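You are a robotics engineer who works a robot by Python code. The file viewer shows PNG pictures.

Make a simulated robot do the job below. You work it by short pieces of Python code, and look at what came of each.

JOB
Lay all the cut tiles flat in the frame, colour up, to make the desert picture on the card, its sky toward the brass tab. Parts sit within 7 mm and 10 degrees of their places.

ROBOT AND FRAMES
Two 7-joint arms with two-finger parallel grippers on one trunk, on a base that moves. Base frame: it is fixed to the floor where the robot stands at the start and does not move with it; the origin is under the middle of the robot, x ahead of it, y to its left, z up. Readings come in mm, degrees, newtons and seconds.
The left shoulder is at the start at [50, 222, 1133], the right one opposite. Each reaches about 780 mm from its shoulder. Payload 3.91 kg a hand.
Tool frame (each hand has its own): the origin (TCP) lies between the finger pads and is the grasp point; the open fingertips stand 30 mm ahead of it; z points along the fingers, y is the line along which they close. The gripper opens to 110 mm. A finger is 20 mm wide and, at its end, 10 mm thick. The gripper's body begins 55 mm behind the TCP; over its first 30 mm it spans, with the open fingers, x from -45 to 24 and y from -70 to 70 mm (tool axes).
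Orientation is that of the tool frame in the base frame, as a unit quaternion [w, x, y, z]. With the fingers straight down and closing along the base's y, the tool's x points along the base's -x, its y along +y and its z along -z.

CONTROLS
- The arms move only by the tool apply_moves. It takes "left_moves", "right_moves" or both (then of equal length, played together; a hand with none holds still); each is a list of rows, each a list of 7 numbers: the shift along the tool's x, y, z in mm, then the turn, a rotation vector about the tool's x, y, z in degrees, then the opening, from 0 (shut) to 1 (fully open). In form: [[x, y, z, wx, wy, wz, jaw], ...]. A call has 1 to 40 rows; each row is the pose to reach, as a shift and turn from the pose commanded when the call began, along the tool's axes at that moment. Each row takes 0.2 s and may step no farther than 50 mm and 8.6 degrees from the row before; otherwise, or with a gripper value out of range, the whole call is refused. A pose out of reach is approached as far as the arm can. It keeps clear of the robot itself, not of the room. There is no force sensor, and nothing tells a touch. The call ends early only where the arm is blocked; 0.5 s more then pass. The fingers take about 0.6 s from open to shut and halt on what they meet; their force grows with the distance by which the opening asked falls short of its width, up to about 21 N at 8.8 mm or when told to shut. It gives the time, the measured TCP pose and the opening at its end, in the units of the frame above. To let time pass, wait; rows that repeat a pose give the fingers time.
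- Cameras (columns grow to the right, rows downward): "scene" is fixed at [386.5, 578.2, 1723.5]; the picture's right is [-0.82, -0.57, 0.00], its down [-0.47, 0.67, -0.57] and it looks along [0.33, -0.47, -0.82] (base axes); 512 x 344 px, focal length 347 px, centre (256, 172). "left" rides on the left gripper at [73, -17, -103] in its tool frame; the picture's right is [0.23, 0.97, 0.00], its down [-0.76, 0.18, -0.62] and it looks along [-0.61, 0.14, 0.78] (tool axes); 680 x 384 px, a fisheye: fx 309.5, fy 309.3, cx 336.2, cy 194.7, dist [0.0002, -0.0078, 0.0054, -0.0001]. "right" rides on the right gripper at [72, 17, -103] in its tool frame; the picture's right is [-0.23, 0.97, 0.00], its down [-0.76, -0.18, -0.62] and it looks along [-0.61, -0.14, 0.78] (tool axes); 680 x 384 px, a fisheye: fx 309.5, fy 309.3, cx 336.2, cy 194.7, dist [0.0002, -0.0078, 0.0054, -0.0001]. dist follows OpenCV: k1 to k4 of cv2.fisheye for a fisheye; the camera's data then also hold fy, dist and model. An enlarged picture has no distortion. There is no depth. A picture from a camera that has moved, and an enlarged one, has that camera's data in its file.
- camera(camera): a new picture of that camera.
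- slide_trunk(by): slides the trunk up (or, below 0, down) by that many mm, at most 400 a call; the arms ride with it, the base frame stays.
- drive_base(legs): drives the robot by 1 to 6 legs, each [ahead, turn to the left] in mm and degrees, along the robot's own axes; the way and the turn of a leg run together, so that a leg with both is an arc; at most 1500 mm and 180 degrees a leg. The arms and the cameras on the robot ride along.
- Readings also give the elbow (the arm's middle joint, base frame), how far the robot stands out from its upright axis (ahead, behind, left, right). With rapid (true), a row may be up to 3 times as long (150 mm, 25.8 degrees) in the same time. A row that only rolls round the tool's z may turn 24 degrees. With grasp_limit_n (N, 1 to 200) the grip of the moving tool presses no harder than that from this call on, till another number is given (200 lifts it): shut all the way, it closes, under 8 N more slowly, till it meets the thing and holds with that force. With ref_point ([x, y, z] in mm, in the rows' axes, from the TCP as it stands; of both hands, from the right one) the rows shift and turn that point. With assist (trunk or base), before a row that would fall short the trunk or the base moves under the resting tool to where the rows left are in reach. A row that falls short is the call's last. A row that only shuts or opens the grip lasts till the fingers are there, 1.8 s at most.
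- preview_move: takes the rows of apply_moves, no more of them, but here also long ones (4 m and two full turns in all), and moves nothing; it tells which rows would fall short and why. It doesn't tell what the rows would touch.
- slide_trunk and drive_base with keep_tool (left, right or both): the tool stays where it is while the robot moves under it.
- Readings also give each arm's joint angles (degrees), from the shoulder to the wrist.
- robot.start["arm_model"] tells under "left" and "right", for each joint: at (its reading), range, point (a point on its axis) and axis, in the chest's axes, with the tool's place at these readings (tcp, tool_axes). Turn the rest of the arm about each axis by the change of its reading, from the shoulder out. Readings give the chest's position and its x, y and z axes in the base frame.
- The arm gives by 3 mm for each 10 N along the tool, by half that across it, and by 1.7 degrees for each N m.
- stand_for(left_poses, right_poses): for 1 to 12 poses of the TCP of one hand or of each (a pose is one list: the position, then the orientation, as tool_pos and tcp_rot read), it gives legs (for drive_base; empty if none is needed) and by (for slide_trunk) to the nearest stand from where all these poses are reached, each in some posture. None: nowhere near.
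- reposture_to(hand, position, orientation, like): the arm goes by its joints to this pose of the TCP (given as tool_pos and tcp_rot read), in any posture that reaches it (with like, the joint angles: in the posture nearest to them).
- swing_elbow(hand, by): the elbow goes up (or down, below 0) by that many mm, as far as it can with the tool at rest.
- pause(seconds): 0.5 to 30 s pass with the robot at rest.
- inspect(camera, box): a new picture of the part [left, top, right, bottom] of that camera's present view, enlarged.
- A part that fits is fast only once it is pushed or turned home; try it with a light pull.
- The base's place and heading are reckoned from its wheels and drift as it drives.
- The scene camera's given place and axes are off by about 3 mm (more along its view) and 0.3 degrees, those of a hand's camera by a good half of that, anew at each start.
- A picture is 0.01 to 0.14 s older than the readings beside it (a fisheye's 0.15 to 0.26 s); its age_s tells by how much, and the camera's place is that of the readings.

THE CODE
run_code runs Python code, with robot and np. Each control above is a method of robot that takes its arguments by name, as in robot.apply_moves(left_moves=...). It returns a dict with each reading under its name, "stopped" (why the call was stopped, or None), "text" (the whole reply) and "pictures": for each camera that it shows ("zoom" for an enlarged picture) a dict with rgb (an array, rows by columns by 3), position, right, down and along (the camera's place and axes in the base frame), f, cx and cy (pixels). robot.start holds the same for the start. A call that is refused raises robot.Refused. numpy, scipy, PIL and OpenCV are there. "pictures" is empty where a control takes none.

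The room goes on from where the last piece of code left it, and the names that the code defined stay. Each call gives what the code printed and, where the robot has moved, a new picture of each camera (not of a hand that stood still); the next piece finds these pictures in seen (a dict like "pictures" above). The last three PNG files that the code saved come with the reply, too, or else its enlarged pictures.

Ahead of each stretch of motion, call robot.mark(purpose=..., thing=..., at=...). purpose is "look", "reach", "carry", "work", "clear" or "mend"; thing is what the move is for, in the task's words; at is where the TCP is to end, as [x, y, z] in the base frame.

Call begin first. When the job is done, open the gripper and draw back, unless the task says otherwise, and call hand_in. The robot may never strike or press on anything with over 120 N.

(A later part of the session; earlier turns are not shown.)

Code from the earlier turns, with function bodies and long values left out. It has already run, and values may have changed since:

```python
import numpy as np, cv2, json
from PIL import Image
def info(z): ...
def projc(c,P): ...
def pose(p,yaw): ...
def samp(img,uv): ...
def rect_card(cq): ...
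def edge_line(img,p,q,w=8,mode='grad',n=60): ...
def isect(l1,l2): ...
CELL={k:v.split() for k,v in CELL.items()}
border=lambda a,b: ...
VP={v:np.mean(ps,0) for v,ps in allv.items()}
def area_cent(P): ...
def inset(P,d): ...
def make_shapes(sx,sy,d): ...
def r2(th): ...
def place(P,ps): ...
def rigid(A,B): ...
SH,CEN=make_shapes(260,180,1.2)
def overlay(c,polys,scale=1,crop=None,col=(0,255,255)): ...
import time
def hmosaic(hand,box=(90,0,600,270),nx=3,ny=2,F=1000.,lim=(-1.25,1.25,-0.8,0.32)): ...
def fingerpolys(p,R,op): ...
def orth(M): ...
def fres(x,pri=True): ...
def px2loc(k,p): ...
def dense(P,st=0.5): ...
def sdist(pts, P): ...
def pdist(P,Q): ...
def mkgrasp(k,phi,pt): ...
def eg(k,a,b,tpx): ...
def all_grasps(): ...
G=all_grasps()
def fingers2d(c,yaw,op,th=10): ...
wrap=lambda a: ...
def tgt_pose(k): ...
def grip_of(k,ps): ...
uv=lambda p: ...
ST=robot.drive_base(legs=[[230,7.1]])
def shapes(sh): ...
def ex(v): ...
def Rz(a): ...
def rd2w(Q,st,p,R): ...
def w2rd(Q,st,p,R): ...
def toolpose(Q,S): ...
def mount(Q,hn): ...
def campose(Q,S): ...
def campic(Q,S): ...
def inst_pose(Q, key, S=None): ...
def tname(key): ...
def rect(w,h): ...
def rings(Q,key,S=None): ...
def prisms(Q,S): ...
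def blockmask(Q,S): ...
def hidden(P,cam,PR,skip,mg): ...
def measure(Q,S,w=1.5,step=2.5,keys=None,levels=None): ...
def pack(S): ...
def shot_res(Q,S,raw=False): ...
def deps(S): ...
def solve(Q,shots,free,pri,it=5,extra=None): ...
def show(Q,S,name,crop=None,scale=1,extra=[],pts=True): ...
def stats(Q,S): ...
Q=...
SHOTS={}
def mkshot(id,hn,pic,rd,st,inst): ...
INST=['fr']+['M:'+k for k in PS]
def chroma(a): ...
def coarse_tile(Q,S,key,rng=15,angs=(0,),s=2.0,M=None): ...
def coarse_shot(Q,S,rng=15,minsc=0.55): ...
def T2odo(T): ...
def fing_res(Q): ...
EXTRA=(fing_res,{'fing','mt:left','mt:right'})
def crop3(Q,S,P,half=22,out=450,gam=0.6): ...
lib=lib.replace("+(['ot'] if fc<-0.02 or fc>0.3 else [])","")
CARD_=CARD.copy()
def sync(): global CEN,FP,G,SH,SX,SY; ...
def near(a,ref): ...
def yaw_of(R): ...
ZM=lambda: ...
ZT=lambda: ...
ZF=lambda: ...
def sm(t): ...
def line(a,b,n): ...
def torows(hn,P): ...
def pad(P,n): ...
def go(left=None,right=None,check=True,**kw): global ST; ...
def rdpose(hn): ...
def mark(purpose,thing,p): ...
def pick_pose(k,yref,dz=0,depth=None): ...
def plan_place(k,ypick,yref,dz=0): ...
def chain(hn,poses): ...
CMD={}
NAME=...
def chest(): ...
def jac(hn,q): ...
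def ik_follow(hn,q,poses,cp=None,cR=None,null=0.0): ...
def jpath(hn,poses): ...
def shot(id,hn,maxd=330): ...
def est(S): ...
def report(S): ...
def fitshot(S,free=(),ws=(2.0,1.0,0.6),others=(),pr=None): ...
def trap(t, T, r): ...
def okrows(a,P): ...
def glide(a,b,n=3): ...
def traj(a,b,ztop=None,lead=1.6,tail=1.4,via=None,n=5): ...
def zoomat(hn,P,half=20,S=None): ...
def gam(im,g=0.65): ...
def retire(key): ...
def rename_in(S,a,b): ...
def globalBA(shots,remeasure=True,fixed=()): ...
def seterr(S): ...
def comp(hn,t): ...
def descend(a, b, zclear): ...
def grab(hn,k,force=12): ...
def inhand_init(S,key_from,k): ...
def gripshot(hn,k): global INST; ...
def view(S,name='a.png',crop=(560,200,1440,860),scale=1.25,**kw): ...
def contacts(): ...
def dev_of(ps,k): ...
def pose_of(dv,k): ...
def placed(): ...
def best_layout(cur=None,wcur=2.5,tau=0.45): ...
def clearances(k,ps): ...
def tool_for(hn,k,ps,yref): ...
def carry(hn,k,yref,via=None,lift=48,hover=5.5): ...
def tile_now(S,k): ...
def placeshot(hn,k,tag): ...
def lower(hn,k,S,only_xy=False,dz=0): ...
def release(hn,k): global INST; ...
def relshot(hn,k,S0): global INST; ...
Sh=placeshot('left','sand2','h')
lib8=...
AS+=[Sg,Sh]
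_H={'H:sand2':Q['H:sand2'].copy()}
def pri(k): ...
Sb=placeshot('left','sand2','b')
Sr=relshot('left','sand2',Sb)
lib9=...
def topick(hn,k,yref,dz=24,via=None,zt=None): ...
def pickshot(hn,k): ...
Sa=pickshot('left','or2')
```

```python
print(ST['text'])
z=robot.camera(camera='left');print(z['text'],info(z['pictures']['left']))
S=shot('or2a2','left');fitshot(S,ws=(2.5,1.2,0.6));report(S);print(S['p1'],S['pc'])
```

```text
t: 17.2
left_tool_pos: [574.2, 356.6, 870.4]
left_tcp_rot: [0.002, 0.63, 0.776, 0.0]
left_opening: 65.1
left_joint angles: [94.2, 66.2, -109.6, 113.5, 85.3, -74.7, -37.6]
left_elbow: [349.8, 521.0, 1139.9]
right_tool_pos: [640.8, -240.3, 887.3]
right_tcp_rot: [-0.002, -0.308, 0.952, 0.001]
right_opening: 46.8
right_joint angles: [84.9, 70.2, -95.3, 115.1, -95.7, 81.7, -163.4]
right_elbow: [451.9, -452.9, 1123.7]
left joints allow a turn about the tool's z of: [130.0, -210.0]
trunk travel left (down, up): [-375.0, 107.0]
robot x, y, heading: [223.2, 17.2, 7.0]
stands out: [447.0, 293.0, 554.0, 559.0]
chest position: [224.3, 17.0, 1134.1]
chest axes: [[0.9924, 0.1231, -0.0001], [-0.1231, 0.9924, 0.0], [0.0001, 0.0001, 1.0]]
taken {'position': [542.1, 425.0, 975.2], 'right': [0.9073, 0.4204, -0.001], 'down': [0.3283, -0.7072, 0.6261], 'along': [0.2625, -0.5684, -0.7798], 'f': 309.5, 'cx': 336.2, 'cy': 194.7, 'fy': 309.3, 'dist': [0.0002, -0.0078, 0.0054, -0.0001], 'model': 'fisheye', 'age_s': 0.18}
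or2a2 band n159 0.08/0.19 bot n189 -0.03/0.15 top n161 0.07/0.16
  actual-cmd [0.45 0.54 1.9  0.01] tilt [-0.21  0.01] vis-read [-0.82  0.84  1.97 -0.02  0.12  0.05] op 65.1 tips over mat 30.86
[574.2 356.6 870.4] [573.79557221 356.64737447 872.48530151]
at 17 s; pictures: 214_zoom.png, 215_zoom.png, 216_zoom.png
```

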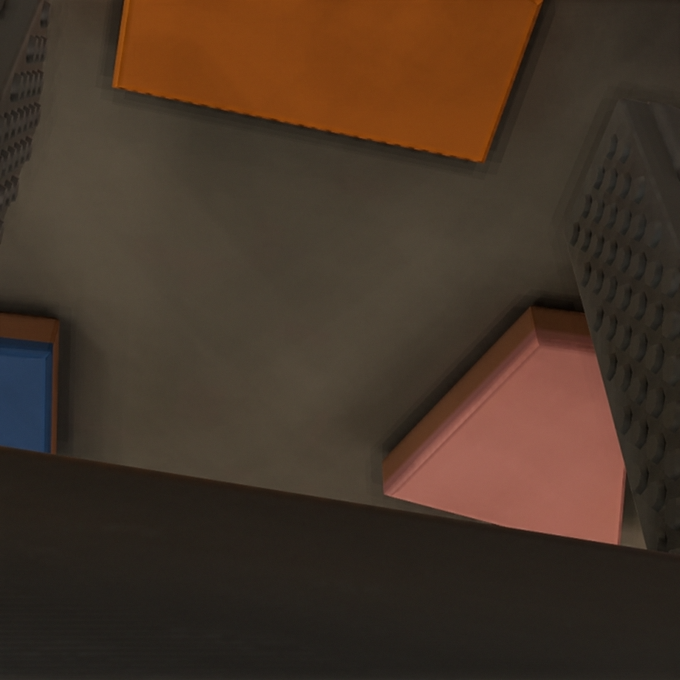

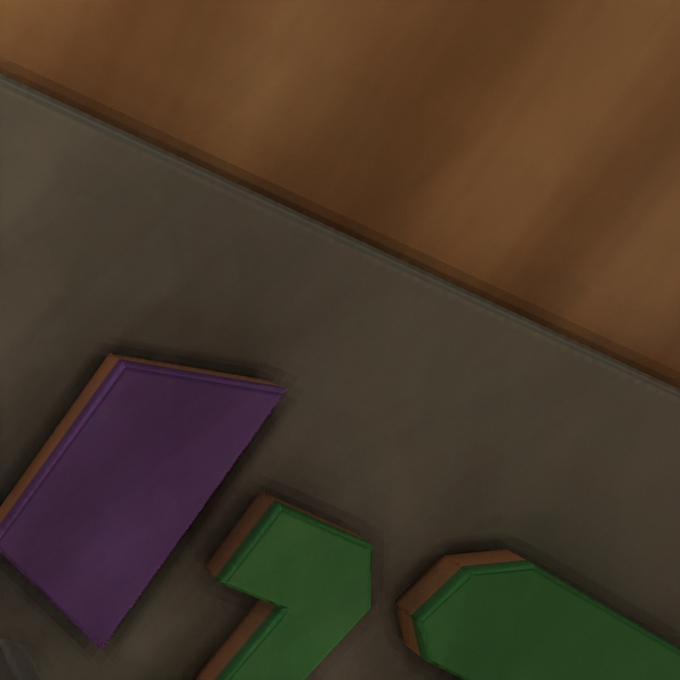

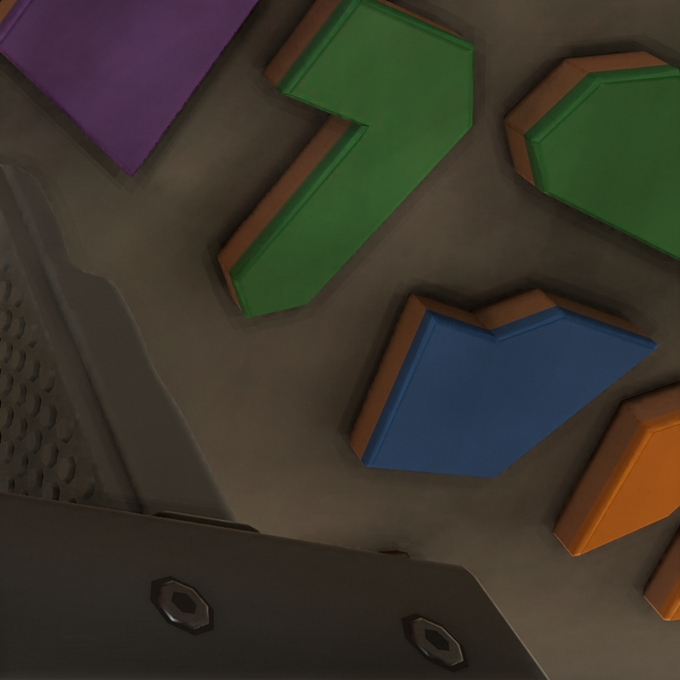

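```python
ST=robot.pause(seconds=0.5);print(ST['t'],ST['left_tool_pos'],ST['chest position'])
Sa=pickshot('left','or2');print(Sa['p1'],Sa['pc'],Sa['cmd']);view(Sa,crop=(300,0,1900,950),scale=0.5)
```

```text
17.7 [574.0, 356.4, 870.6] [224.2, 17.0, 1134.1]
or2a band n158 0.09/0.18 bot n183 -0.02/0.16 top n159 0.07/0.16
  actual-cmd [ 1.16  0.17 -0.08 -0.01] tilt [-0.18 -0.01] vis-read [ 0.1   0.68 -0.22  0.03  0.07 -0.02] op 65.1 tips over mat 28.87
  tile refit [-0.03  0.01 -0.01] {'M:or3': (45, 0.67), 'M:blue4': (103, 0.98), 'M:trunk': (36, 1.0), 'M:armL': (86, 0.98), 'M:purple': (80, 1.0), 'M:pink1': (31, 1.0), 'M:or2': (101, 1.0), 'M:blue2': (18, 1.0)}
  colour check 0.88 [-0.1  0.5]
  finger room [(6.1, 'M:or2'), (8.2, 'M:purple'), (31.7, 'M:pink1')]
[574.  356.4 870.6] [573.58296666 356.42827805 872.69412256] [572.72762591 356.92253626 871.51336145 -78.22061028  64.85611158]
at 18 s; pictures: scene, a.png
```

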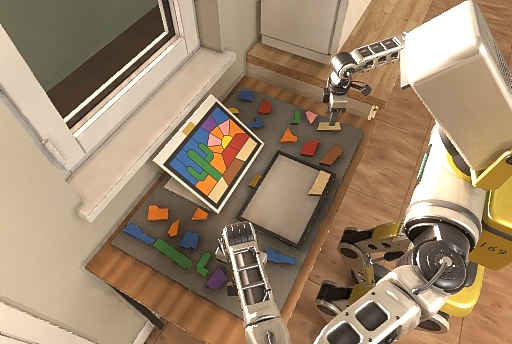

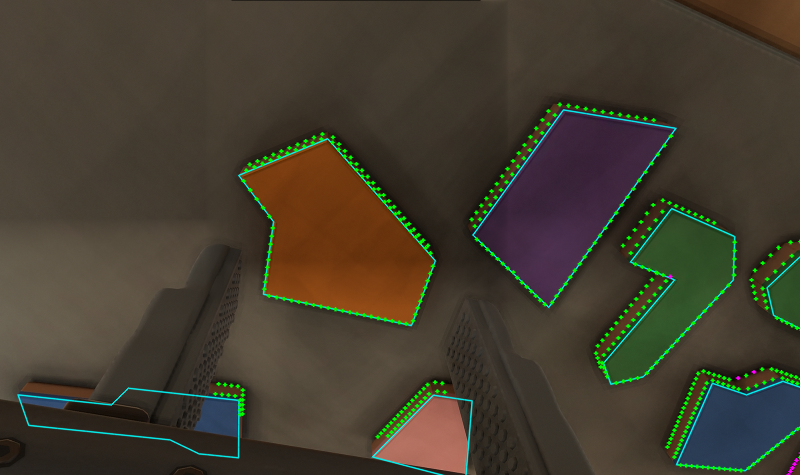

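```python
_go=go
def go(left=None,right=None,check=True,hold=3,**kw):
    f=lambda P:None if P is None else pad(np.array(P),len(P)+(hold if len(P)>1 else 0))
    return _go(left=f(left),right=f(right),check=check,**kw)
STALE={'sand2a','sand1a','sand2h','sand2b'}
_pri3=pri
def pri(k): return (np.zeros(6),[1.5,1.5,1.5,.2,.2,.2]) if k[2:] in STALE and k[:2]=='S:' else _pri3(k)
GS=[Sr,Sa]
grab('left','or2');Sg=gripshot('left','or2');view(Sg,'a.png',scale=0.8);GS.append(Sg)
carry('left','or2',97);Sh=placeshot('left','or2','h');print(ST['t']);view(Sh,'b.png',crop=(200,0,1900,950),scale=0.8)
```

```text
or2 opening 52.2 width 52.9 t 20.3
or2g band n116 0.07/0.14 bot n133 -0.02/0.18 top n102 0.12/0.25
  actual-cmd [ 0.05 -0.11  0.21  0.22] tilt [-0.14  0.02] vis-read [ 0.34  0.23 -0.3   0.07  0.15  0.01] op 52.2 tips over mat 6.05
  shift on closing [-1.12 -0.51 -0.01]
  in hand [  9.    -4.25  27.08 179.76   0.     0.  ]
or2 dev [-0.02 -0.23  0.04] layout min gap 1.31 fingers over []
or2h band n36 -0.04/0.10 bot n36 -0.04/0.09 ib n39 -0.16/0.24 it n39 0.08/0.18 top n43 0.03/0.08
  actual-cmd [ 0.73 -0.6   0.44  0.07] tilt [0.1  0.07] vis-read [-0.12 -1.42 -0.45  0.1  -0.02  0.06] op 51.9 tips over mat 29.81
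  slip [ 0.    0.02  0.08 -0.04 -0.1  -0.06] moved {'sand2': [-0.31, 0.12, 0.18]}
  off target [ 0.66 -0.45 -0.14] bottom over floor 15.44 tips over floor 21.57 
  clear now {} at target {} worst [('brown', None, np.float64(1.26)), ('brown', None, np.float64(1.31)), ('brown', 'sand2', np.float64(1.33))]
26.8
at 27 s; pictures: scene, left, a.png, b.png
```

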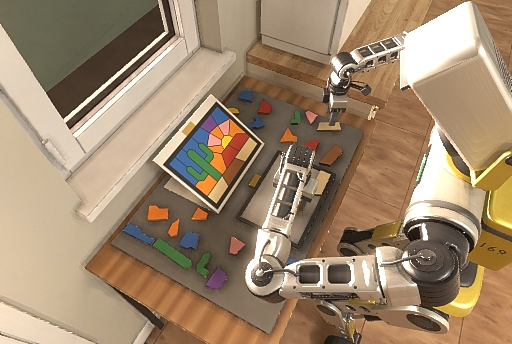

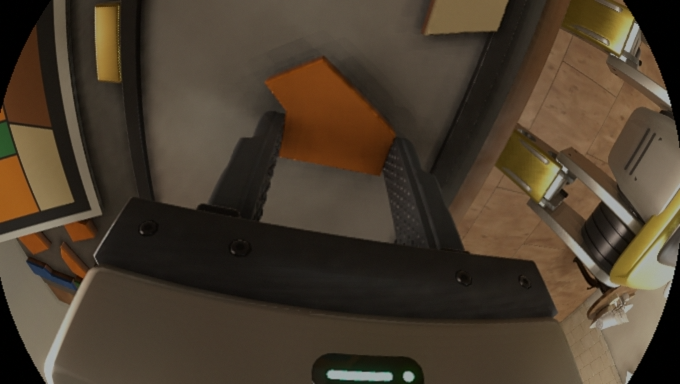

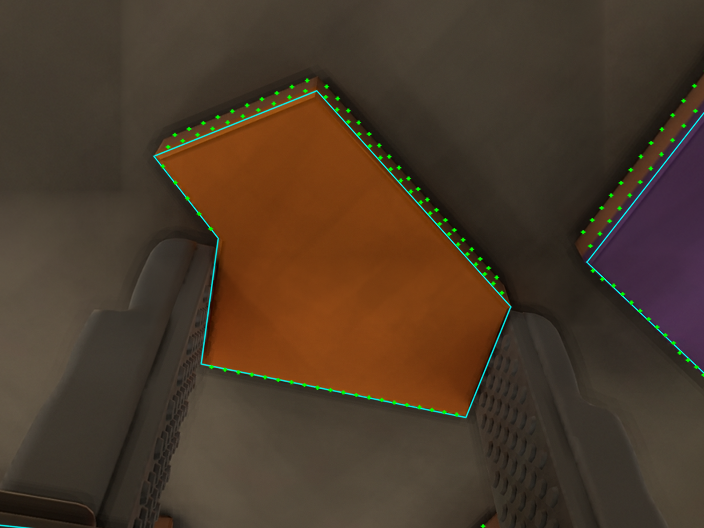

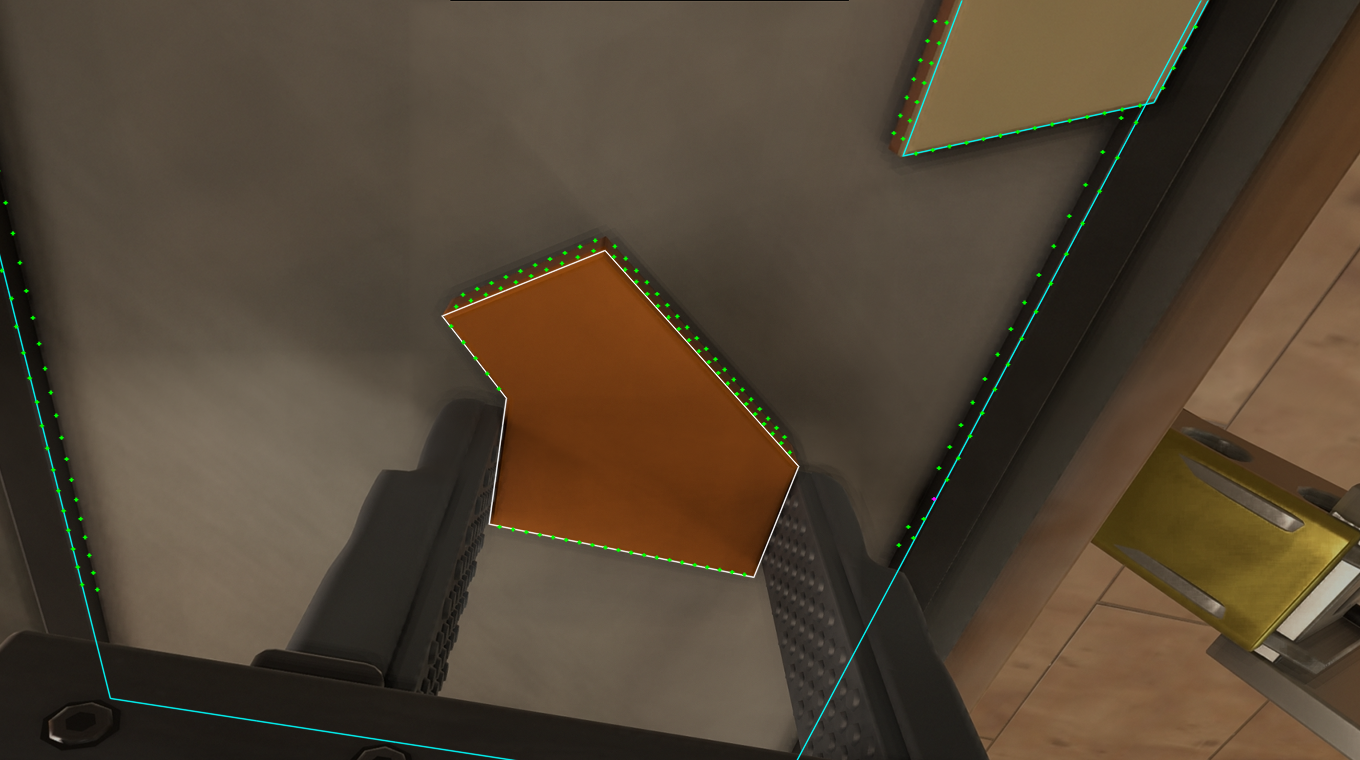

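```python
def addH(k): _H['H:'+k]=Q['H:'+k].copy()
addH('or2');AS+=GS+[Sh];GS=[]
sd=globalBA(AS)
for S in AS[-8:]:report(S)
def retarget(S,k):
    lay,gm,worst=best_layout(k);ps=pose_of(lay[k],k);now,hb=tile_now(S,k);d=now-ps;d[2]=wrap(d[2]);S['tgt']=ps;S['off']=d;seterr(S);print('retarget',d.round(2),round(hb,2),clearances(k,ps),worst)
retarget(Sh,'or2');print(dev_of(Q['I:sand2'],'sand2'))
lower('left','or2',Sh);Sb=placeshot('left','or2','b');view(Sb,'b.png',crop=(200,0,1900,950),scale=0.6)
```

```text
{'shape': [258.65, 179.45, 0.72], 'thk': [9.08, 2.74], 'zm': [813.16], 'frd': [260.88, 181.47, 12.0, 8.31, 13.08], 'fr': [607.06, 82.98, -82.77], 'mt:left': [-1.34, 0.3, -0.15, -0.01, -0.15, 0.16], 'mt:right': [0.99, 1.31, -1.61, 0.02, -0.01, -0.21], 'fing': [0.56, -0.03]}
sand2a band n94 0.05/0.13 bot n115 -0.04/0.17 top n174 0.05/0.14
  actual-cmd [ 0.49 -0.32  0.38  0.1 ] tilt [-0.14 -0.15] vis-read [ 0.33  0.21  0.14 -0.11 -0.15 -0.01] op 47.4 tips over mat 32.90
sand1a band n56 0.03/0.05 bot n70 -0.04/0.11 it n2 0.05/0.08 top n176 0.08/0.14
  actual-cmd [ 1.44  0.93 -0.44  0.04] tilt [0.22 0.11] vis-read [ 1.11  1.23 -0.13  0.15 -0.16  0.08] op 46.8 tips over mat 44.07
sand2g band n52 0.07/0.19 bot n72 -0.20/0.32 top n102 0.05/0.18
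  actual-cmd [ 0.8   0.06  0.49 -0.23] tilt [-0.13 -0.08] vis-read [ 0.09  0.37  0.29 -0.03 -0.04  0.03] op 34.5 tips over mat 5.71
sand2h band n14 0.03/0.04 bot n23 -0.04/0.13 ib n16 0.10/0.15 it n45 -0.02/0.15 top n48 0.06/0.08
  actual-cmd [ 1.41 -0.61  1.91 -0.03] tilt [-0.28  0.07] vis-read [ 0.7  -0.12  1.63 -0.1   0.21 -0.05] op 34.2 tips over mat 30.67
sand2r band n14 -0.00/0.03 bot n14 -0.09/0.13 ib n19 0.03/0.06 it n42 0.01/0.14 top n73 0.10/0.21
  actual-cmd [ 0.77 -0.86  1.2  -0.06] tilt [-0.14  0.02] vis-read [ 0.2  -0.24  0.09 -0.03 -0.07 -0.06] op 39.2 tips over mat 13.63
or2a band n158 0.07/0.14 bot n185 -0.04/0.18 top n159 0.03/0.11
  actual-cmd [ 1.11  0.03  0.18 -0.  ] tilt [-0.21 -0.05] vis-read [ 0.05  0.54  0.05  0.    0.03 -0.  ] op 65.1 tips over mat 28.54
or2g band n116 0.04/0.11 bot n131 -0.03/0.18 top n102 0.06/0.15
  actual-cmd [ 0.03 -0.24  0.52  0.23] tilt [-0.17 -0.01] vis-read [0.32 0.09 0.01 0.03 0.13 0.01] op 52.2 tips over mat 5.76
or2h band n36 -0.01/0.05 bot n36 -0.01/0.03 ib n39 -0.14/0.21 it n39 0.06/0.12 top n43 0.03/0.10
  actual-cmd [ 0.77 -0.16  0.66  0.07] tilt [0.11 0.1 ] vis-read [-0.07 -0.98 -0.24  0.11  0.01  0.06] op 51.9 tips over mat 29.43
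retarget [ 0.64 -0.37 -0.12] 14.87 {} [('brown', None, np.float64(1.28)), ('brown', None, np.float64(1.33)), ('blue1', None, np.float64(1.36))]
[-0.36899032 -0.28801511  0.25684788]
or2b band n36 -0.03/0.07 bot n36 0.01/0.05 ib n37 0.02/0.13 it n36 -0.08/0.15 top n43 0.02/0.07
  actual-cmd [ 0.8   0.39  0.92 -0.02] tilt [0.09 0.05] vis-read [-0.5  -0.67  0.18  0.1  -0.03  0.09] op 51.9 tips over mat 14.89
  slip [-0.01 -0.    0.02 -0.   -0.09 -0.12] moved {}
  off target [ 0.02  0.59 -0.07] bottom over floor 0.32 tips over floor 6.59 
  clear now {} at target {} worst [('brown', None, np.float64(1.26)), ('brown', None, np.float64(1.3)), ('brown', 'sand2', np.float64(1.32))]
at 29 s; pictures: scene, left, b.png
```

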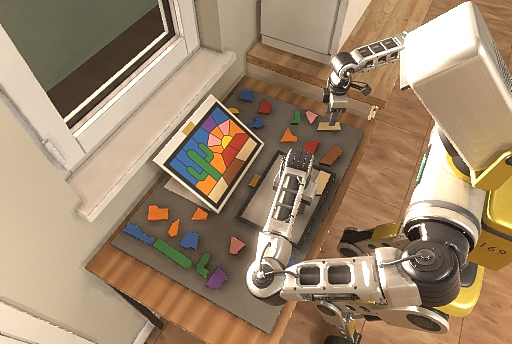

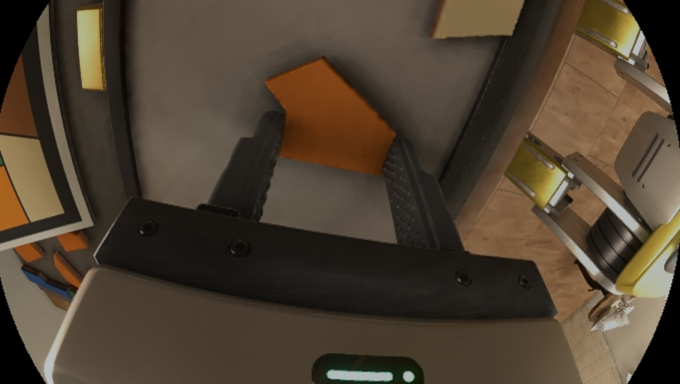

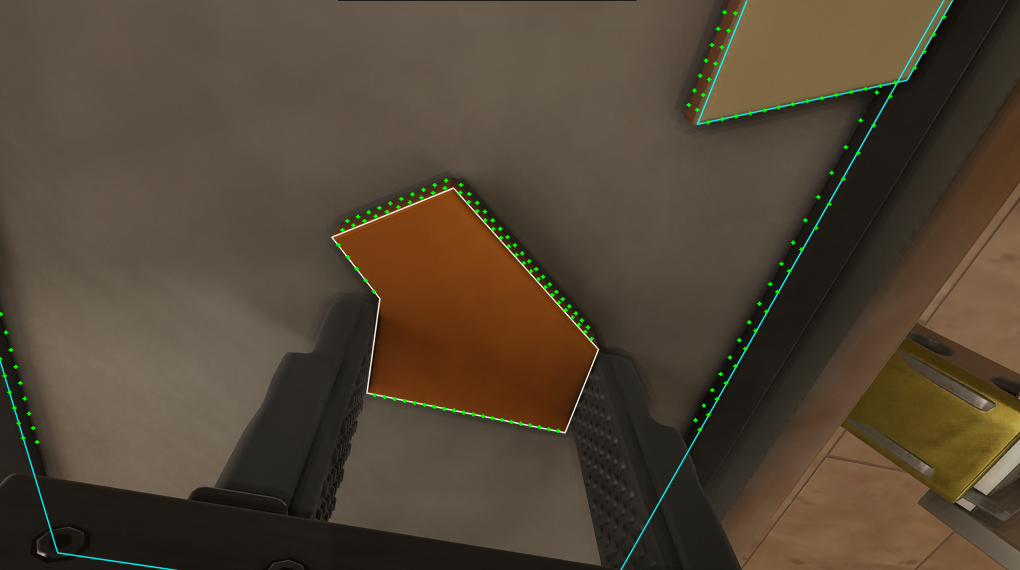

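```python
c=CMD['left'].copy();c[1]-=0.7;c[0]+=0.05
go(left=[c,c],hold=2);Sb=placeshot('left','or2','b2')
release('left','or2');Sr=relshot('left','or2',Sb);view(Sr,'b.png',crop=(200,0,1900,950),scale=0.6);GS+=[Sr]
```

```text
or2b2 band n36 -0.02/0.07 bot n36 0.01/0.04 ib n36 0.02/0.08 it n37 -0.12/0.28 top n43 0.01/0.07
  actual-cmd [ 1.29  0.36  0.84 -0.05] tilt [0.16 0.05] vis-read [-0.82 -0.78  1.    0.08 -0.04  0.08] op 51.9 tips over mat 14.82
  slip [ 0.    0.    0.02 -0.01 -0.08 -0.1 ] moved {}
  off target [ 0.56 -0.11 -0.09] bottom over floor 0.21 tips over floor 6.51 
  clear now {} at target {} worst [('brown', None, np.float64(1.25)), ('brown', None, np.float64(1.29)), ('brown', 'sand2', np.float64(1.3))]
or2r band n36 0.02/0.06 bot n36 -0.01/0.08 ib n34 -0.02/0.05 it n36 -0.13/0.24 top n44 0.03/0.10
  actual-cmd [ 1.23  0.34  0.77 -0.16] tilt [0.13 0.01] vis-read [-0.88 -0.8   0.92  0.05 -0.07 -0.03] op 56.2 tips over mat 14.74
  moved {'sand2': [-0.23, 0.11, -0.03]} 
  dev [ 0.13  0.13 -0.25] clear {} layout [('brown', 'sand2', np.float64(1.24)), ('brown', None, np.float64(1.26)), ('brown', None, np.float64(1.28))]
at 30 s; pictures: scene, left, b.png
```

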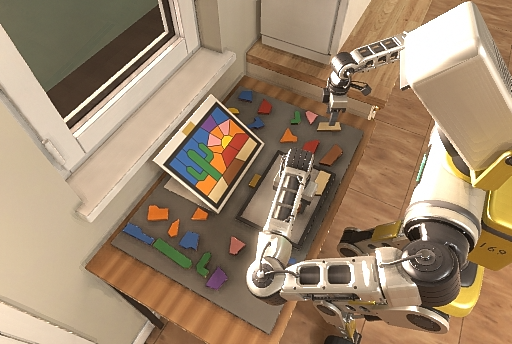

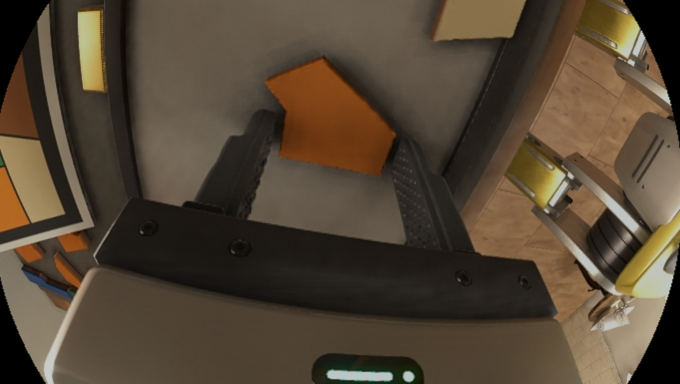

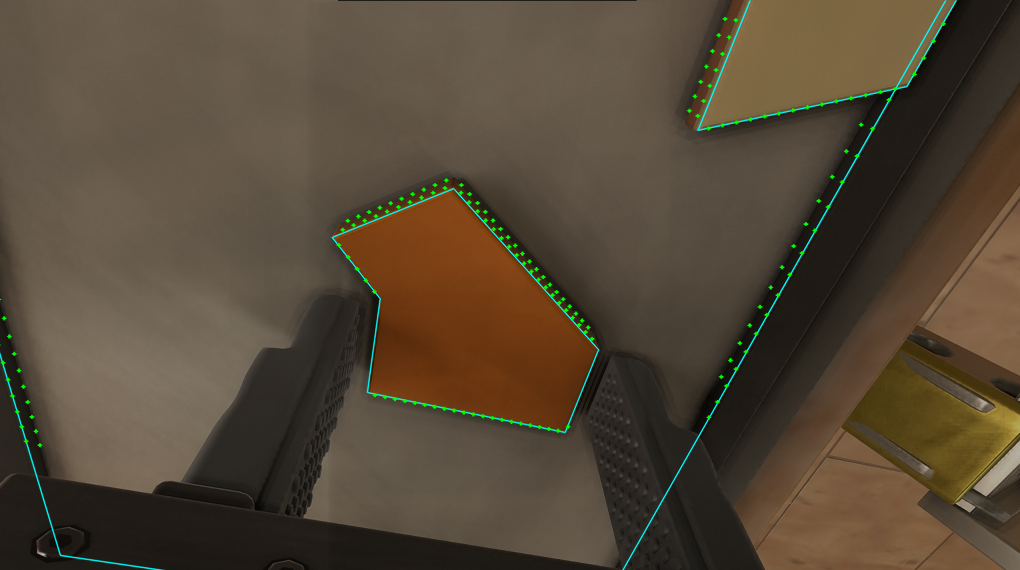

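```python
r=rings(Q,'fr')
pts=[r['it'][0]*0.45+r['it'][1]*0.55,r['it'][2]*0.45+r['it'][3]*0.55,r['it'][0]*0.33+r['it'][1]*0.67]
ims=[]
for S,P in((Sr,pts[0]),(Sr,pts[1]),(Sr,pts[2]),(SHOTS['sand2r'],r['it'][2]*0.97+r['it'][1]*0.03),(SHOTS['sand2r'],r['it'][0]*0.35+r['it'][1]*0.65),(SHOTS['sand2r'],r['it'][2]*0.25+r['it'][1]*0.75)):
    z=crop3(Q,S,P,half=12,out=500,gam=0.5);im=cv2.normalize(z['rgb'],None,0,255,cv2.NORM_MINMAX)
    for L,col in(('it',(0,255,255)),('ib',(0,255,0))):
        for u in projc(z,dense(r[L],4.0)):
            if 0<u[0]<500 and 0<u[1]<500: cv2.circle(im,(int(u[0]),int(u[1])),2,col,-1)
    ims.append(im)
Image.fromarray(np.concatenate([np.concatenate(ims[:3],1),np.concatenate(ims[3:],1)],0)).save('a.png')
```

```text
at 30 s; pictures: a.png
```

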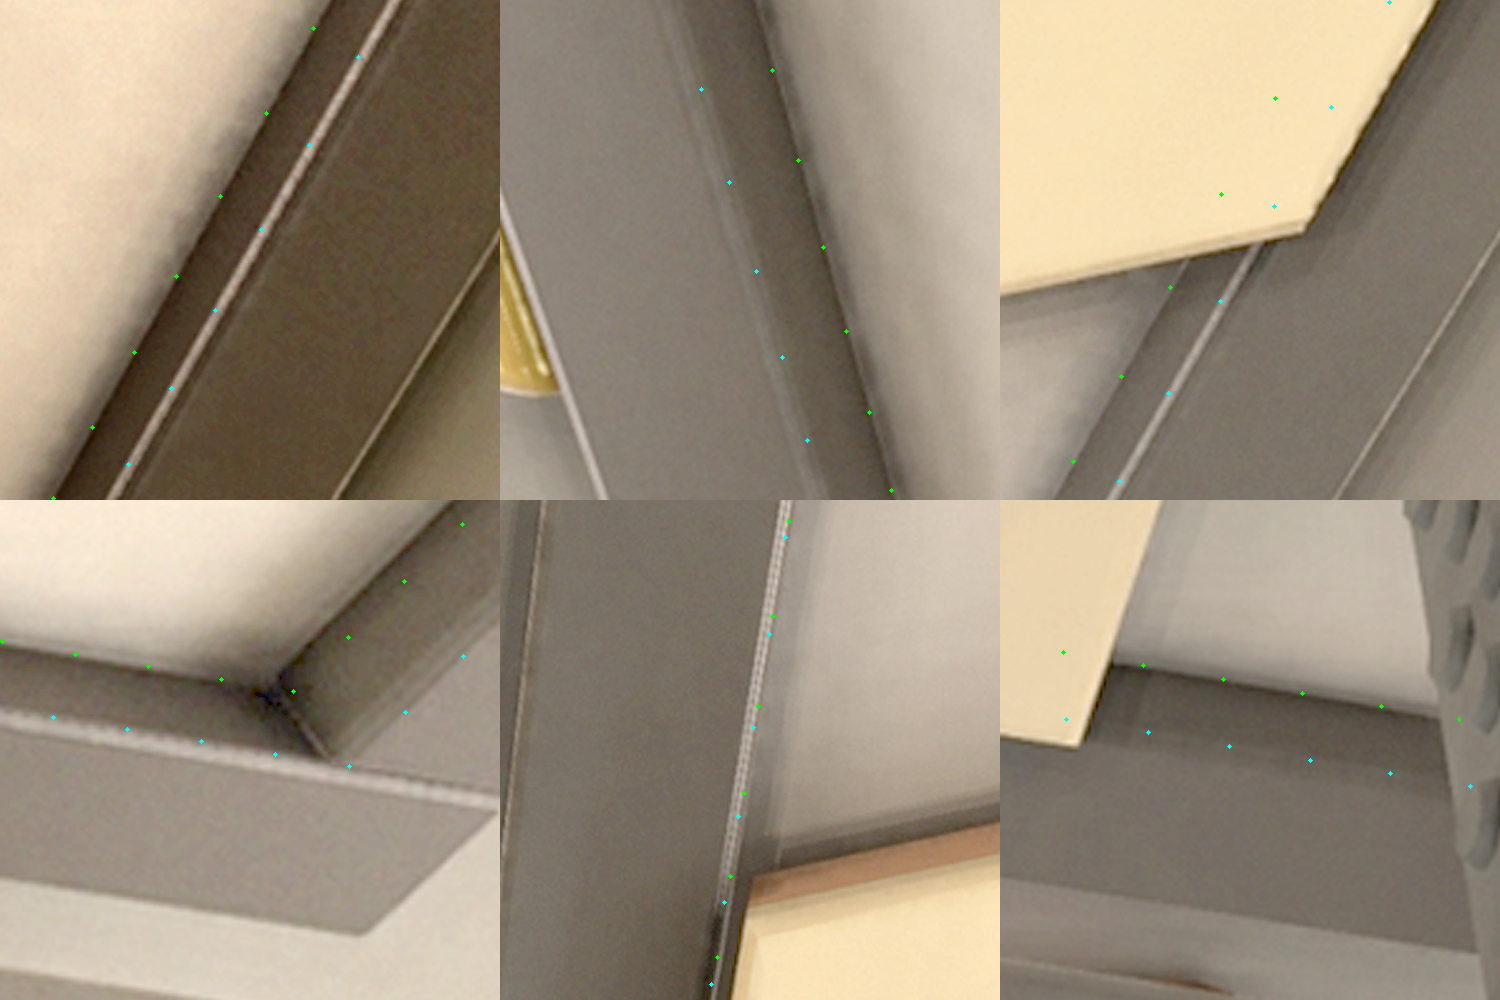

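```python
lib=lib.replace("lv=(['it'] if fc>-0.02 else (['it','ib'] if fc<-0.3 else ['ib']))","lv=['it'] if fc>0.0 else (['ib'] if fc<-0.12 else [])")
lib=lib.replace("lum=g.mean(2)","lum=gaussian_filter1d(40*np.log(pr.mean(2)+6),1.5,axis=1,order=1)*2")
lib=lib.replace("m=(u+nn*off[:,None])[ok]","bias=RIMR*(1+abs(fc)-np.hypot(1,fc)) if L=='it' else (0.8*max(0,-fc-1) if L=='top' else 0)\n                m=(u+nn*(off-bias*k)[:,None])[ok]")
RIMR=1.0;exec(lib);CARD=CARD_.copy()
AS+=GS;GS=[]
def frame_stats(S):
    d=shot_res(Q,S,True);return S['id']+' '+' '.join('%s%d:%.2f(%.2f)'%(o[1],o[2],np.median(d[S['pk'][0]==j]),np.std(d[S['pk'][0]==j])) for j,o in enumerate(S['obs']) if o[0]=='fr')
for S in AS:
    measure(Q,S,1.8,keys=['fr']);print(frame_stats(S))
used=set().union(*[deps(S) for S in AS])|{'fing'}
for S in AS:S['rob']=0.4
solve(Q,AS,[k for k in Q if k in used and k!='odo:A'],pri,it=4,extra=EXTRA)
sd=globalBA(AS)
for S in AS:print(frame_stats(S),Q['S:'+S['id']].round(2))
print({k:dev_of(Q['I:'+k],k).round(2) for k in placed()},sd['frd'].round(2),sd['shape'].round(2))
```

```text
sc it0:-0.62(0.12) ib1:0.29(0.10) ib2:0.15(0.10) it3:-0.16(0.06)
l0 it0:-0.31(0.12) it3:-0.20(0.09)
r0 it0:-0.01(0.12) it1:0.12(0.11) ib3:0.21(0.09)
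l1 it0:0.03(0.01) ib1:0.23(0.09) ib2:0.24(0.08) it3:-0.10(0.05)
r1 ib2:0.10(0.13) ib3:0.39(0.18)
sand2a 
sand1a it1:-0.50(0.01)
sand2g 
sand2h ib1:0.20(0.05) ib2:-1.62(0.02)
sand2r ib1:0.12(0.04) ib2:-1.70(0.01)
or2a 
or2g 
or2h ib0:-0.30(0.27) ib2:-0.08(0.02)
or2r ib0:0.03(0.30) ib2:-0.05(0.28)
{'shape': [259.04, 179.7, 0.7], 'thk': [9.0, 2.62], 'zm': [812.86], 'frd': [260.83, 181.0, 12.0, 8.98, 13.11], 'fr': [607.25, 82.78, -82.72], 'mt:left': [-1.32, 0.01, -0.32, -0.09, -0.13, 0.11], 'mt:right': [1.13, 1.33, -1.71, 0.02, -0.04, -0.22], 'fing': [0.62, -0.03]}
sc it0:-0.34(0.18) ib1:0.01(0.15) ib2:0.32(0.16) it3:-0.02(0.08) [-5.93  2.2   1.87 -0.03  0.33  0.07]
l0 it0:-0.00(0.22) it3:-0.07(0.10) [-0.59 -0.43 -0.01 -0.02  0.08 -0.01]
r0 it0:0.34(0.19) it1:0.17(0.09) ib3:-0.04(0.12) [ 0.58  0.43 -0.15  0.02  0.04 -0.1 ]
l1 it0:0.22(0.02) ib1:-0.00(0.06) ib2:0.29(0.14) it3:0.04(0.08) [-0.76 -0.09 -0.53 -0.04  0.02 -0.07]
r1 ib2:0.16(0.19) ib3:0.08(0.20) [ 0.3  -0.31  0.06  0.08 -0.02 -0.05]
sand2a  [ 0.44  0.14 -0.19 -0.11 -0.09 -0.02]
sand1a it1:-0.07(0.01) [ 1.39  0.78 -0.31  0.06 -0.14  0.06]
sand2g  [ 0.03  0.42 -0.04 -0.02 -0.04 -0.01]
sand2h ib1:0.02(0.03) ib2:-0.01(0.03) [ 1.32 -0.19  1.68 -0.02 -0.    0.08]
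sand2r ib1:-0.03(0.15) ib2:-0.16(0.02) [ 0.14  0.16  0.64  0.04 -0.26  0.01]
or2a  [ 0.19  0.56 -0.31 -0.02  0.03 -0.01]
or2g  [ 0.45  0.05 -0.4   0.02  0.1   0.04]
or2h ib0:-0.07(0.02) ib2:-0.02(0.02) [-0.06 -0.41 -0.2   0.05 -0.03  0.04]
or2r ib0:-0.11(0.05) ib2:-0.03(0.02) [-0.55 -0.46  0.77  0.02 -0.03  0.02]
{'sand2': array([-1.11, -0.31,  0.22]), 'or2': array([-0.18,  0.41, -0.28])} [0.23 0.2  2.   0.17 0.16] [0.28 0.19 0.02]
at 30 s; pictures: none, as the robot has not moved
```

```python
def edge_stats(S):
    d=shot_res(Q,S,True);o_=[]
    for j,o in enumerate(S['obs']):
        v=d[S['pk'][0]==j]
        if len(v)>2:n=max(1,len(v)//3);o_.append('%s/%s%d:%.2f..%.2f(%d)'%(o[0],o[1],o[2],np.median(v[:n]),np.median(v[-n:]),len(v)))
    print(S['id'],' '.join(o_))
for i in('sand2h','sand2r','or2h','or2r'):edge_stats(SHOTS[i])
r=rings(Q,'fr');rt=rings(Q,'I:sand2');ims=[]
for S,P in((SHOTS['sand2r'],r['it'][2]*0.97+r['it'][1]*0.03),(SHOTS['sand2r'],r['it'][0]*0.35+r['it'][1]*0.65),(SHOTS['sand2r'],r['it'][2]*0.22+r['it'][1]*0.78),(Sr,r['it'][0]*0.33+r['it'][1]*0.67),(SHOTS['sand2r'],r['it'][2]*0.5+r['it'][1]*0.5),(SHOTS['sand2r'],r['it'][2]*0.8+r['it'][3]*0.2)):
    z=crop3(Q,S,P,half=12,out=500,gam=0.5);im=cv2.normalize(z['rgb'],None,0,255,cv2.NORM_MINMAX)
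    for R_,col in((r['it'],(0,255,255)),(r['ib'],(0,255,0)),(rt['top'],(255,0,0)),(rt['bot'],(255,0,255))):
        for u in projc(z,dense(R_,3.0)):
            if 0<u[0]<500 and 0<u[1]<500: cv2.circle(im,(int(u[0]),int(u[1])),2,col,-1)
    ims.append(im)
Image.fromarray(np.concatenate([np.concatenate(ims[:3],1),np.concatenate(ims[3:],1)],0)).save('a.png')
```

```text
sand2h fr/ib1:0.01..0.02(15) fr/ib2:0.03..-0.03(17) M:brown/bot1:0.00..0.10(8) H:sand2/top0:0.15..0.03(26) H:sand2/top1:0.00..-0.01(13) H:sand2/top2:0.09..0.07(9) H:sand2/band3:-0.00..0.06(14) H:sand2/bot3:-0.10..-0.06(14)
sand2r fr/ib1:-0.12..0.05(16) fr/ib2:-0.13..-0.16(13) I:sand2/top0:0.14..0.14(28) I:sand2/top1:0.11..0.04(13) I:sand2/top2:0.17..0.18(32) I:sand2/band3:0.02..0.11(14) I:sand2/bot3:-0.09..-0.00(14)
or2h fr/ib0:-0.10..-0.06(15) fr/ib2:-0.01..-0.02(23) I:sand2/band0:0.13..0.14(7) I:sand2/bot0:-0.00..0.03(7) I:sand2/top2:0.11..0.11(4) I:sand2/top3:-0.02..0.04(14) H:or2/top1:0.02..-0.12(5) H:or2/band2:-0.01..0.04(10) H:or2/bot2:0.00..0.04(10) H:or2/band3:-0.07..-0.02(19) H:or2/bot3:-0.07..-0.01(19) H:or2/top5:-0.10..0.16(20)
or2r fr/ib0:-0.11..-0.09(15) fr/ib2:-0.05..-0.01(19) I:sand2/band0:0.13..0.13(7) I:sand2/bot0:0.01..0.00(7) I:sand2/top2:0.09..0.09(4) I:sand2/top3:-0.01..0.04(14) I:or2/top1:0.03..-0.16(5) I:or2/band2:-0.01..0.07(10) I:or2/bot2:-0.02..0.04(10) I:or2/band3:-0.10..-0.06(19) I:or2/bot3:-0.14..-0.08(19) I:or2/top5:-0.15..0.16(20)
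at 30 s; pictures: a.png
```

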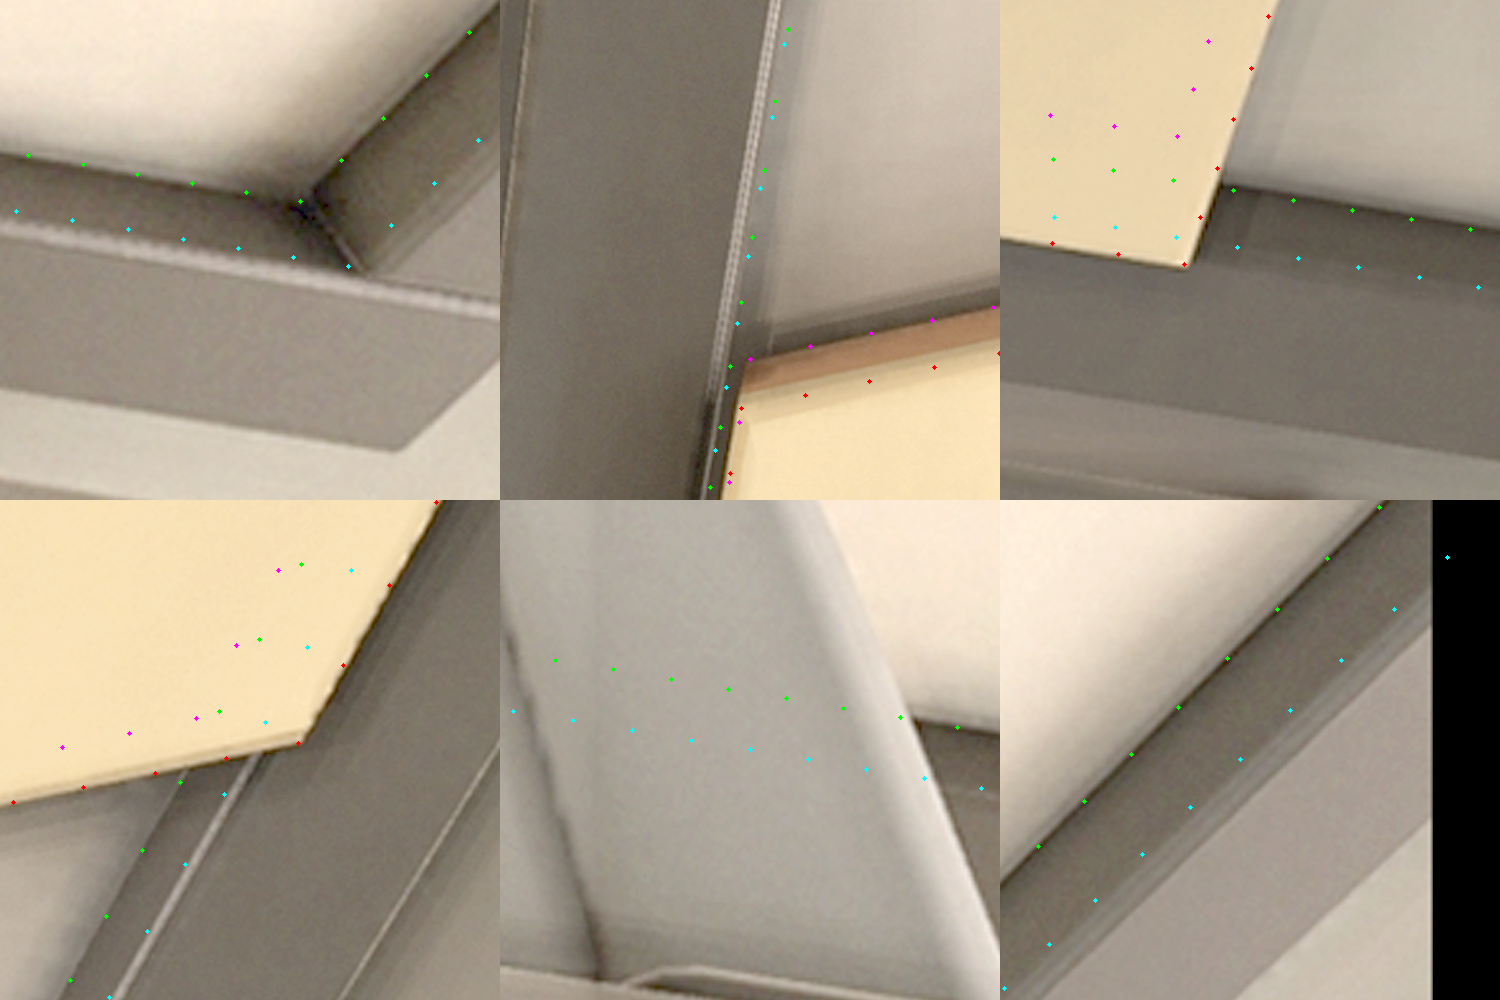

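```python
VP0={k:v.copy() for k,v in VP.items()}
par={(v,a):(v,a) for v in VP0 for a in(0,1)}
def fnd(x):
    while par[x]!=x:x=par[x]
    return x
for k,vs in CELL.items():
    for i in range(len(vs)):
        a,b=vs[i],vs[(i+1)%len(vs)]
        for ax in(0,1):
            if abs(VP0[a][ax]-VP0[b][ax])<2.6: par[fnd((a,ax))]=fnd((b,ax))
groups={}
for x in par:groups.setdefault(fnd(x),[]).append(x)
GR=list(groups.values());GV=np.array([np.mean([VP0[v][a] for v,a in g]) for g in GR]);GI={x:i for i,g in enumerate(GR) for x in g}
GSIG=np.array([2.5 if min(abs(v-b) for b in(93,1427,93.5,1006.5))<0.01 else 1.0 for v in GV]);print(len(GR))
CI={k:np.array([[GI[v,0],GI[v,1]] for v in vs]) for k,vs in CELL.items()}
def inset(P,d):
    e=np.roll(P,-1,0)-P;e/=np.linalg.norm(e,axis=1)[:,None];n=np.sign(area_cent(P)[0])*np.c_[-e[:,1],e[:,0]];m=np.roll(n,1,0)
    return P+d*(n+m)/(1+(n*m).sum(1))[:,None]
def make_shapes(sx,sy,d,*dv):
    val=GV+np.array(dv);S_={};C_={}
    for k in CELL:
        P=(val[CI[k]]-[760,550])*[sx/1334,-sy/913];C_[k]=CEN0[k]*[sx/259.,sy/179.7];S_[k]=inset(P,d)-C_[k]
    return S_,C_
CEN0={k:v*[259./Q['shape'][0],179.7/Q['shape'][1]] for k,v in CEN.items()}
lib=lib.replace("len(_shc)>60","len(_shc)>400");exec(lib);CARD=CARD_.copy()
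Q['shape']=np.r_[Q['shape'][:3],np.zeros(len(GR))]
_pri4=pri
def pri(k): return (np.r_[260,180,0.75,np.zeros(len(GR))],np.r_[2,2,0.5,GSIG]) if k=='shape' else _pri4(k)
_sync=sync
def sync():
    val=GV+Q['shape'][3:]
    for v in VP: VP[v]=np.array([val[GI[v,0]],val[GI[v,1]]])
    _sync()
lib8=lib8.replace("sx,sy,ins=Q['shape'];","sx,sy,ins=Q['shape'][:3];").replace("if abs(abs(A[ax])-half)<0.01 and","if abs(abs(A[ax])-half)<1.5 and").replace("ins+Wd-half)","ins+Wd-abs(A[ax]))");exec(lib8)
def globalBA(shots,remeasure=True,fixed=(),n=2):
    for _ in range(n):
        if remeasure:
            for S in shots:S['rob']=0.2;measure(Q,S,0.6,step=4 if S['id'] in('sc','l0','r0','l1','r1') else 2.5)
        used=set().union(*[deps(S) for S in shots])|{'fing'}
        sd=solve(Q,shots,[k for k in Q if k in used and k!='odo:A' and k not in fixed],pri,it=2,extra=EXTRA)
    print({k:Q[k][:6].round(2).tolist() for k in('shape','thk','zm','frd','fr','mt:left','mt:right','fing')});sync();return sd
t0=time.time();sd=globalBA(AS);print(time.time()-t0,Q['shape'][3:].round(1))
for S in AS:print(stats(Q,S),Q['S:'+S['id']].round(2))
for i in('sand2r','or2r'):edge_stats(SHOTS[i])
print({k:dev_of(Q['I:'+k],k).round(2) for k in placed()},clearances('sand2',Q['I:sand2']),{k:round(G[k]['w'],1) for k in('sand2','or2')},len(contacts()),best_layout()[1:])
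```

```text
60
{'shape': [260.04, 179.78, 0.77, -0.27, -0.49, 0.55], 'thk': [8.97, 2.59], 'zm': [812.84], 'frd': [260.83, 181.02, 12.0, 8.93, 13.04], 'fr': [607.23, 82.81, -82.72], 'mt:left': [-1.43, -0.01, -0.33, -0.1, -0.09, 0.11], 'mt:right': [1.08, 1.38, -1.71, 0.04, -0.02, -0.21], 'fing': [0.62, -0.03]}
25.729974031448364 [-0.3 -0.5  0.5 -0.8 -0.5 -0.2  0.  -0.3  0.1 -0.4  0.3 -0.2  1.   0.1
 -0.4 -0.5 -0.4  0.3 -0.1  0.1 -0.6  0.2 -0.2 -0.3  0.6 -0.  -0.2 -0.1
  0.4 -0.1  0.9 -1.3  0.2  0.5 -0.1 -0.1  0.6 -0.5  0.3 -0.2 -0.4  0.1
 -0.3  0.   0.5  0.5 -0.5  0.2 -0.1  0.2 -0.5  0.5 -0.  -0.2  0.1  0.6
 -0.   1.7 -0.8  0.1]
sc band n403 -0.06/0.17 bot n435 -0.00/0.31 ib n56 0.18/0.30 it n55 -0.18/0.27 top n548 -0.05/0.14 [-5.75  2.48  1.45 -0.05  0.34  0.06]
l0 band n133 -0.13/0.30 bot n155 -0.15/0.33 it n38 -0.04/0.08 top n185 -0.04/0.12 [-0.53 -0.41  0.   -0.04  0.05 -0.01]
r0 band n175 -0.08/0.23 bot n227 -0.02/0.25 ib n22 -0.03/0.15 it n46 0.22/0.33 top n170 -0.02/0.10 [ 0.52  0.41 -0.1   0.02  0.01 -0.09]
l1 band n238 -0.04/0.19 bot n259 0.03/0.31 ib n42 0.14/0.21 it n26 0.06/0.12 top n354 -0.01/0.13 [-0.74  0.   -0.61 -0.06 -0.01 -0.08]
r1 band n298 -0.09/0.24 bot n323 0.00/0.36 ib n47 0.14/0.26 top n352 -0.00/0.12 [ 0.35 -0.27  0.09  0.09 -0.01 -0.05]
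sand2a band n93 0.05/0.11 bot n116 -0.06/0.17 top n174 0.02/0.04 [ 0.49  0.07 -0.17 -0.12 -0.06  0.  ]
sand1a band n57 0.06/0.08 bot n71 -0.02/0.06 it n2 -0.06/0.09 top n176 0.02/0.03 [ 1.21  0.85  0.25 -0.11 -0.07 -0.02]
sand2g band n52 0.04/0.07 bot n72 -0.10/0.18 top n101 0.01/0.04 [-0.04  0.4  -0.01 -0.01 -0.03 -0.01]
sand2h band n14 0.02/0.03 bot n22 -0.07/0.12 ib n32 0.00/0.03 top n48 0.01/0.02 [ 1.26 -0.18  1.62 -0.03 -0.02  0.08]
sand2r band n14 0.07/0.11 bot n14 -0.03/0.04 ib n29 -0.10/0.15 top n73 0.07/0.11 [ 0.11  0.19  0.71  0.04 -0.23  0.02]
or2a band n157 0.02/0.09 bot n185 -0.05/0.16 top n159 0.02/0.06 [ 0.19  0.49 -0.38 -0.04  0.02  0.01]
or2g band n116 0.01/0.07 bot n133 -0.04/0.10 top n104 0.00/0.07 [ 0.39  0.04 -0.46  0.03  0.08  0.04]
or2h band n36 0.05/0.07 bot n36 0.05/0.09 ib n38 -0.03/0.05 top n43 0.04/0.06 [ 0.   -0.43 -0.16  0.03 -0.    0.03]
or2r band n36 0.04/0.06 bot n36 0.01/0.05 ib n34 -0.06/0.09 top n44 0.03/0.05 [-0.51 -0.5   0.71 -0.02 -0.02 -0.  ]
sand2r fr/ib1:-0.12..0.04(16) fr/ib2:-0.13..-0.12(13) I:sand2/top0:0.09..0.04(28) I:sand2/top1:0.13..0.05(13) I:sand2/top2:0.08..0.06(32) I:sand2/band3:0.06..0.08(14) I:sand2/bot3:-0.05..-0.02(14)
or2r fr/ib0:-0.14..-0.08(15) fr/ib2:-0.03..-0.06(19) I:sand2/band0:0.05..0.03(7) I:sand2/bot0:-0.06..-0.09(7) I:sand2/top2:0.02..0.01(4) I:sand2/top3:0.03..-0.00(14) I:or2/top1:0.04..-0.03(5) I:or2/band2:0.05..0.07(10) I:or2/bot2:0.04..0.04(10) I:or2/band3:0.03..0.03(19) I:or2/bot3:0.01..0.02(19) I:or2/top5:0.04..0.08(20)
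{'sand2': array([-1.2 , -0.12,  0.26]), 'or2': array([-0.07,  0.44, -0.15])} {'rim': 0.77} {'sand2': np.float64(34.7), 'or2': np.float64(52.6)} 150 (np.float64(0.9564601601895307), [('brown', 'sand2', np.float64(0.96)), ('sand1', 'brown', np.float64(1.0)), ('sand1', None, np.float64(1.0))])
at 30 s; pictures: none, as the robot has not moved
```

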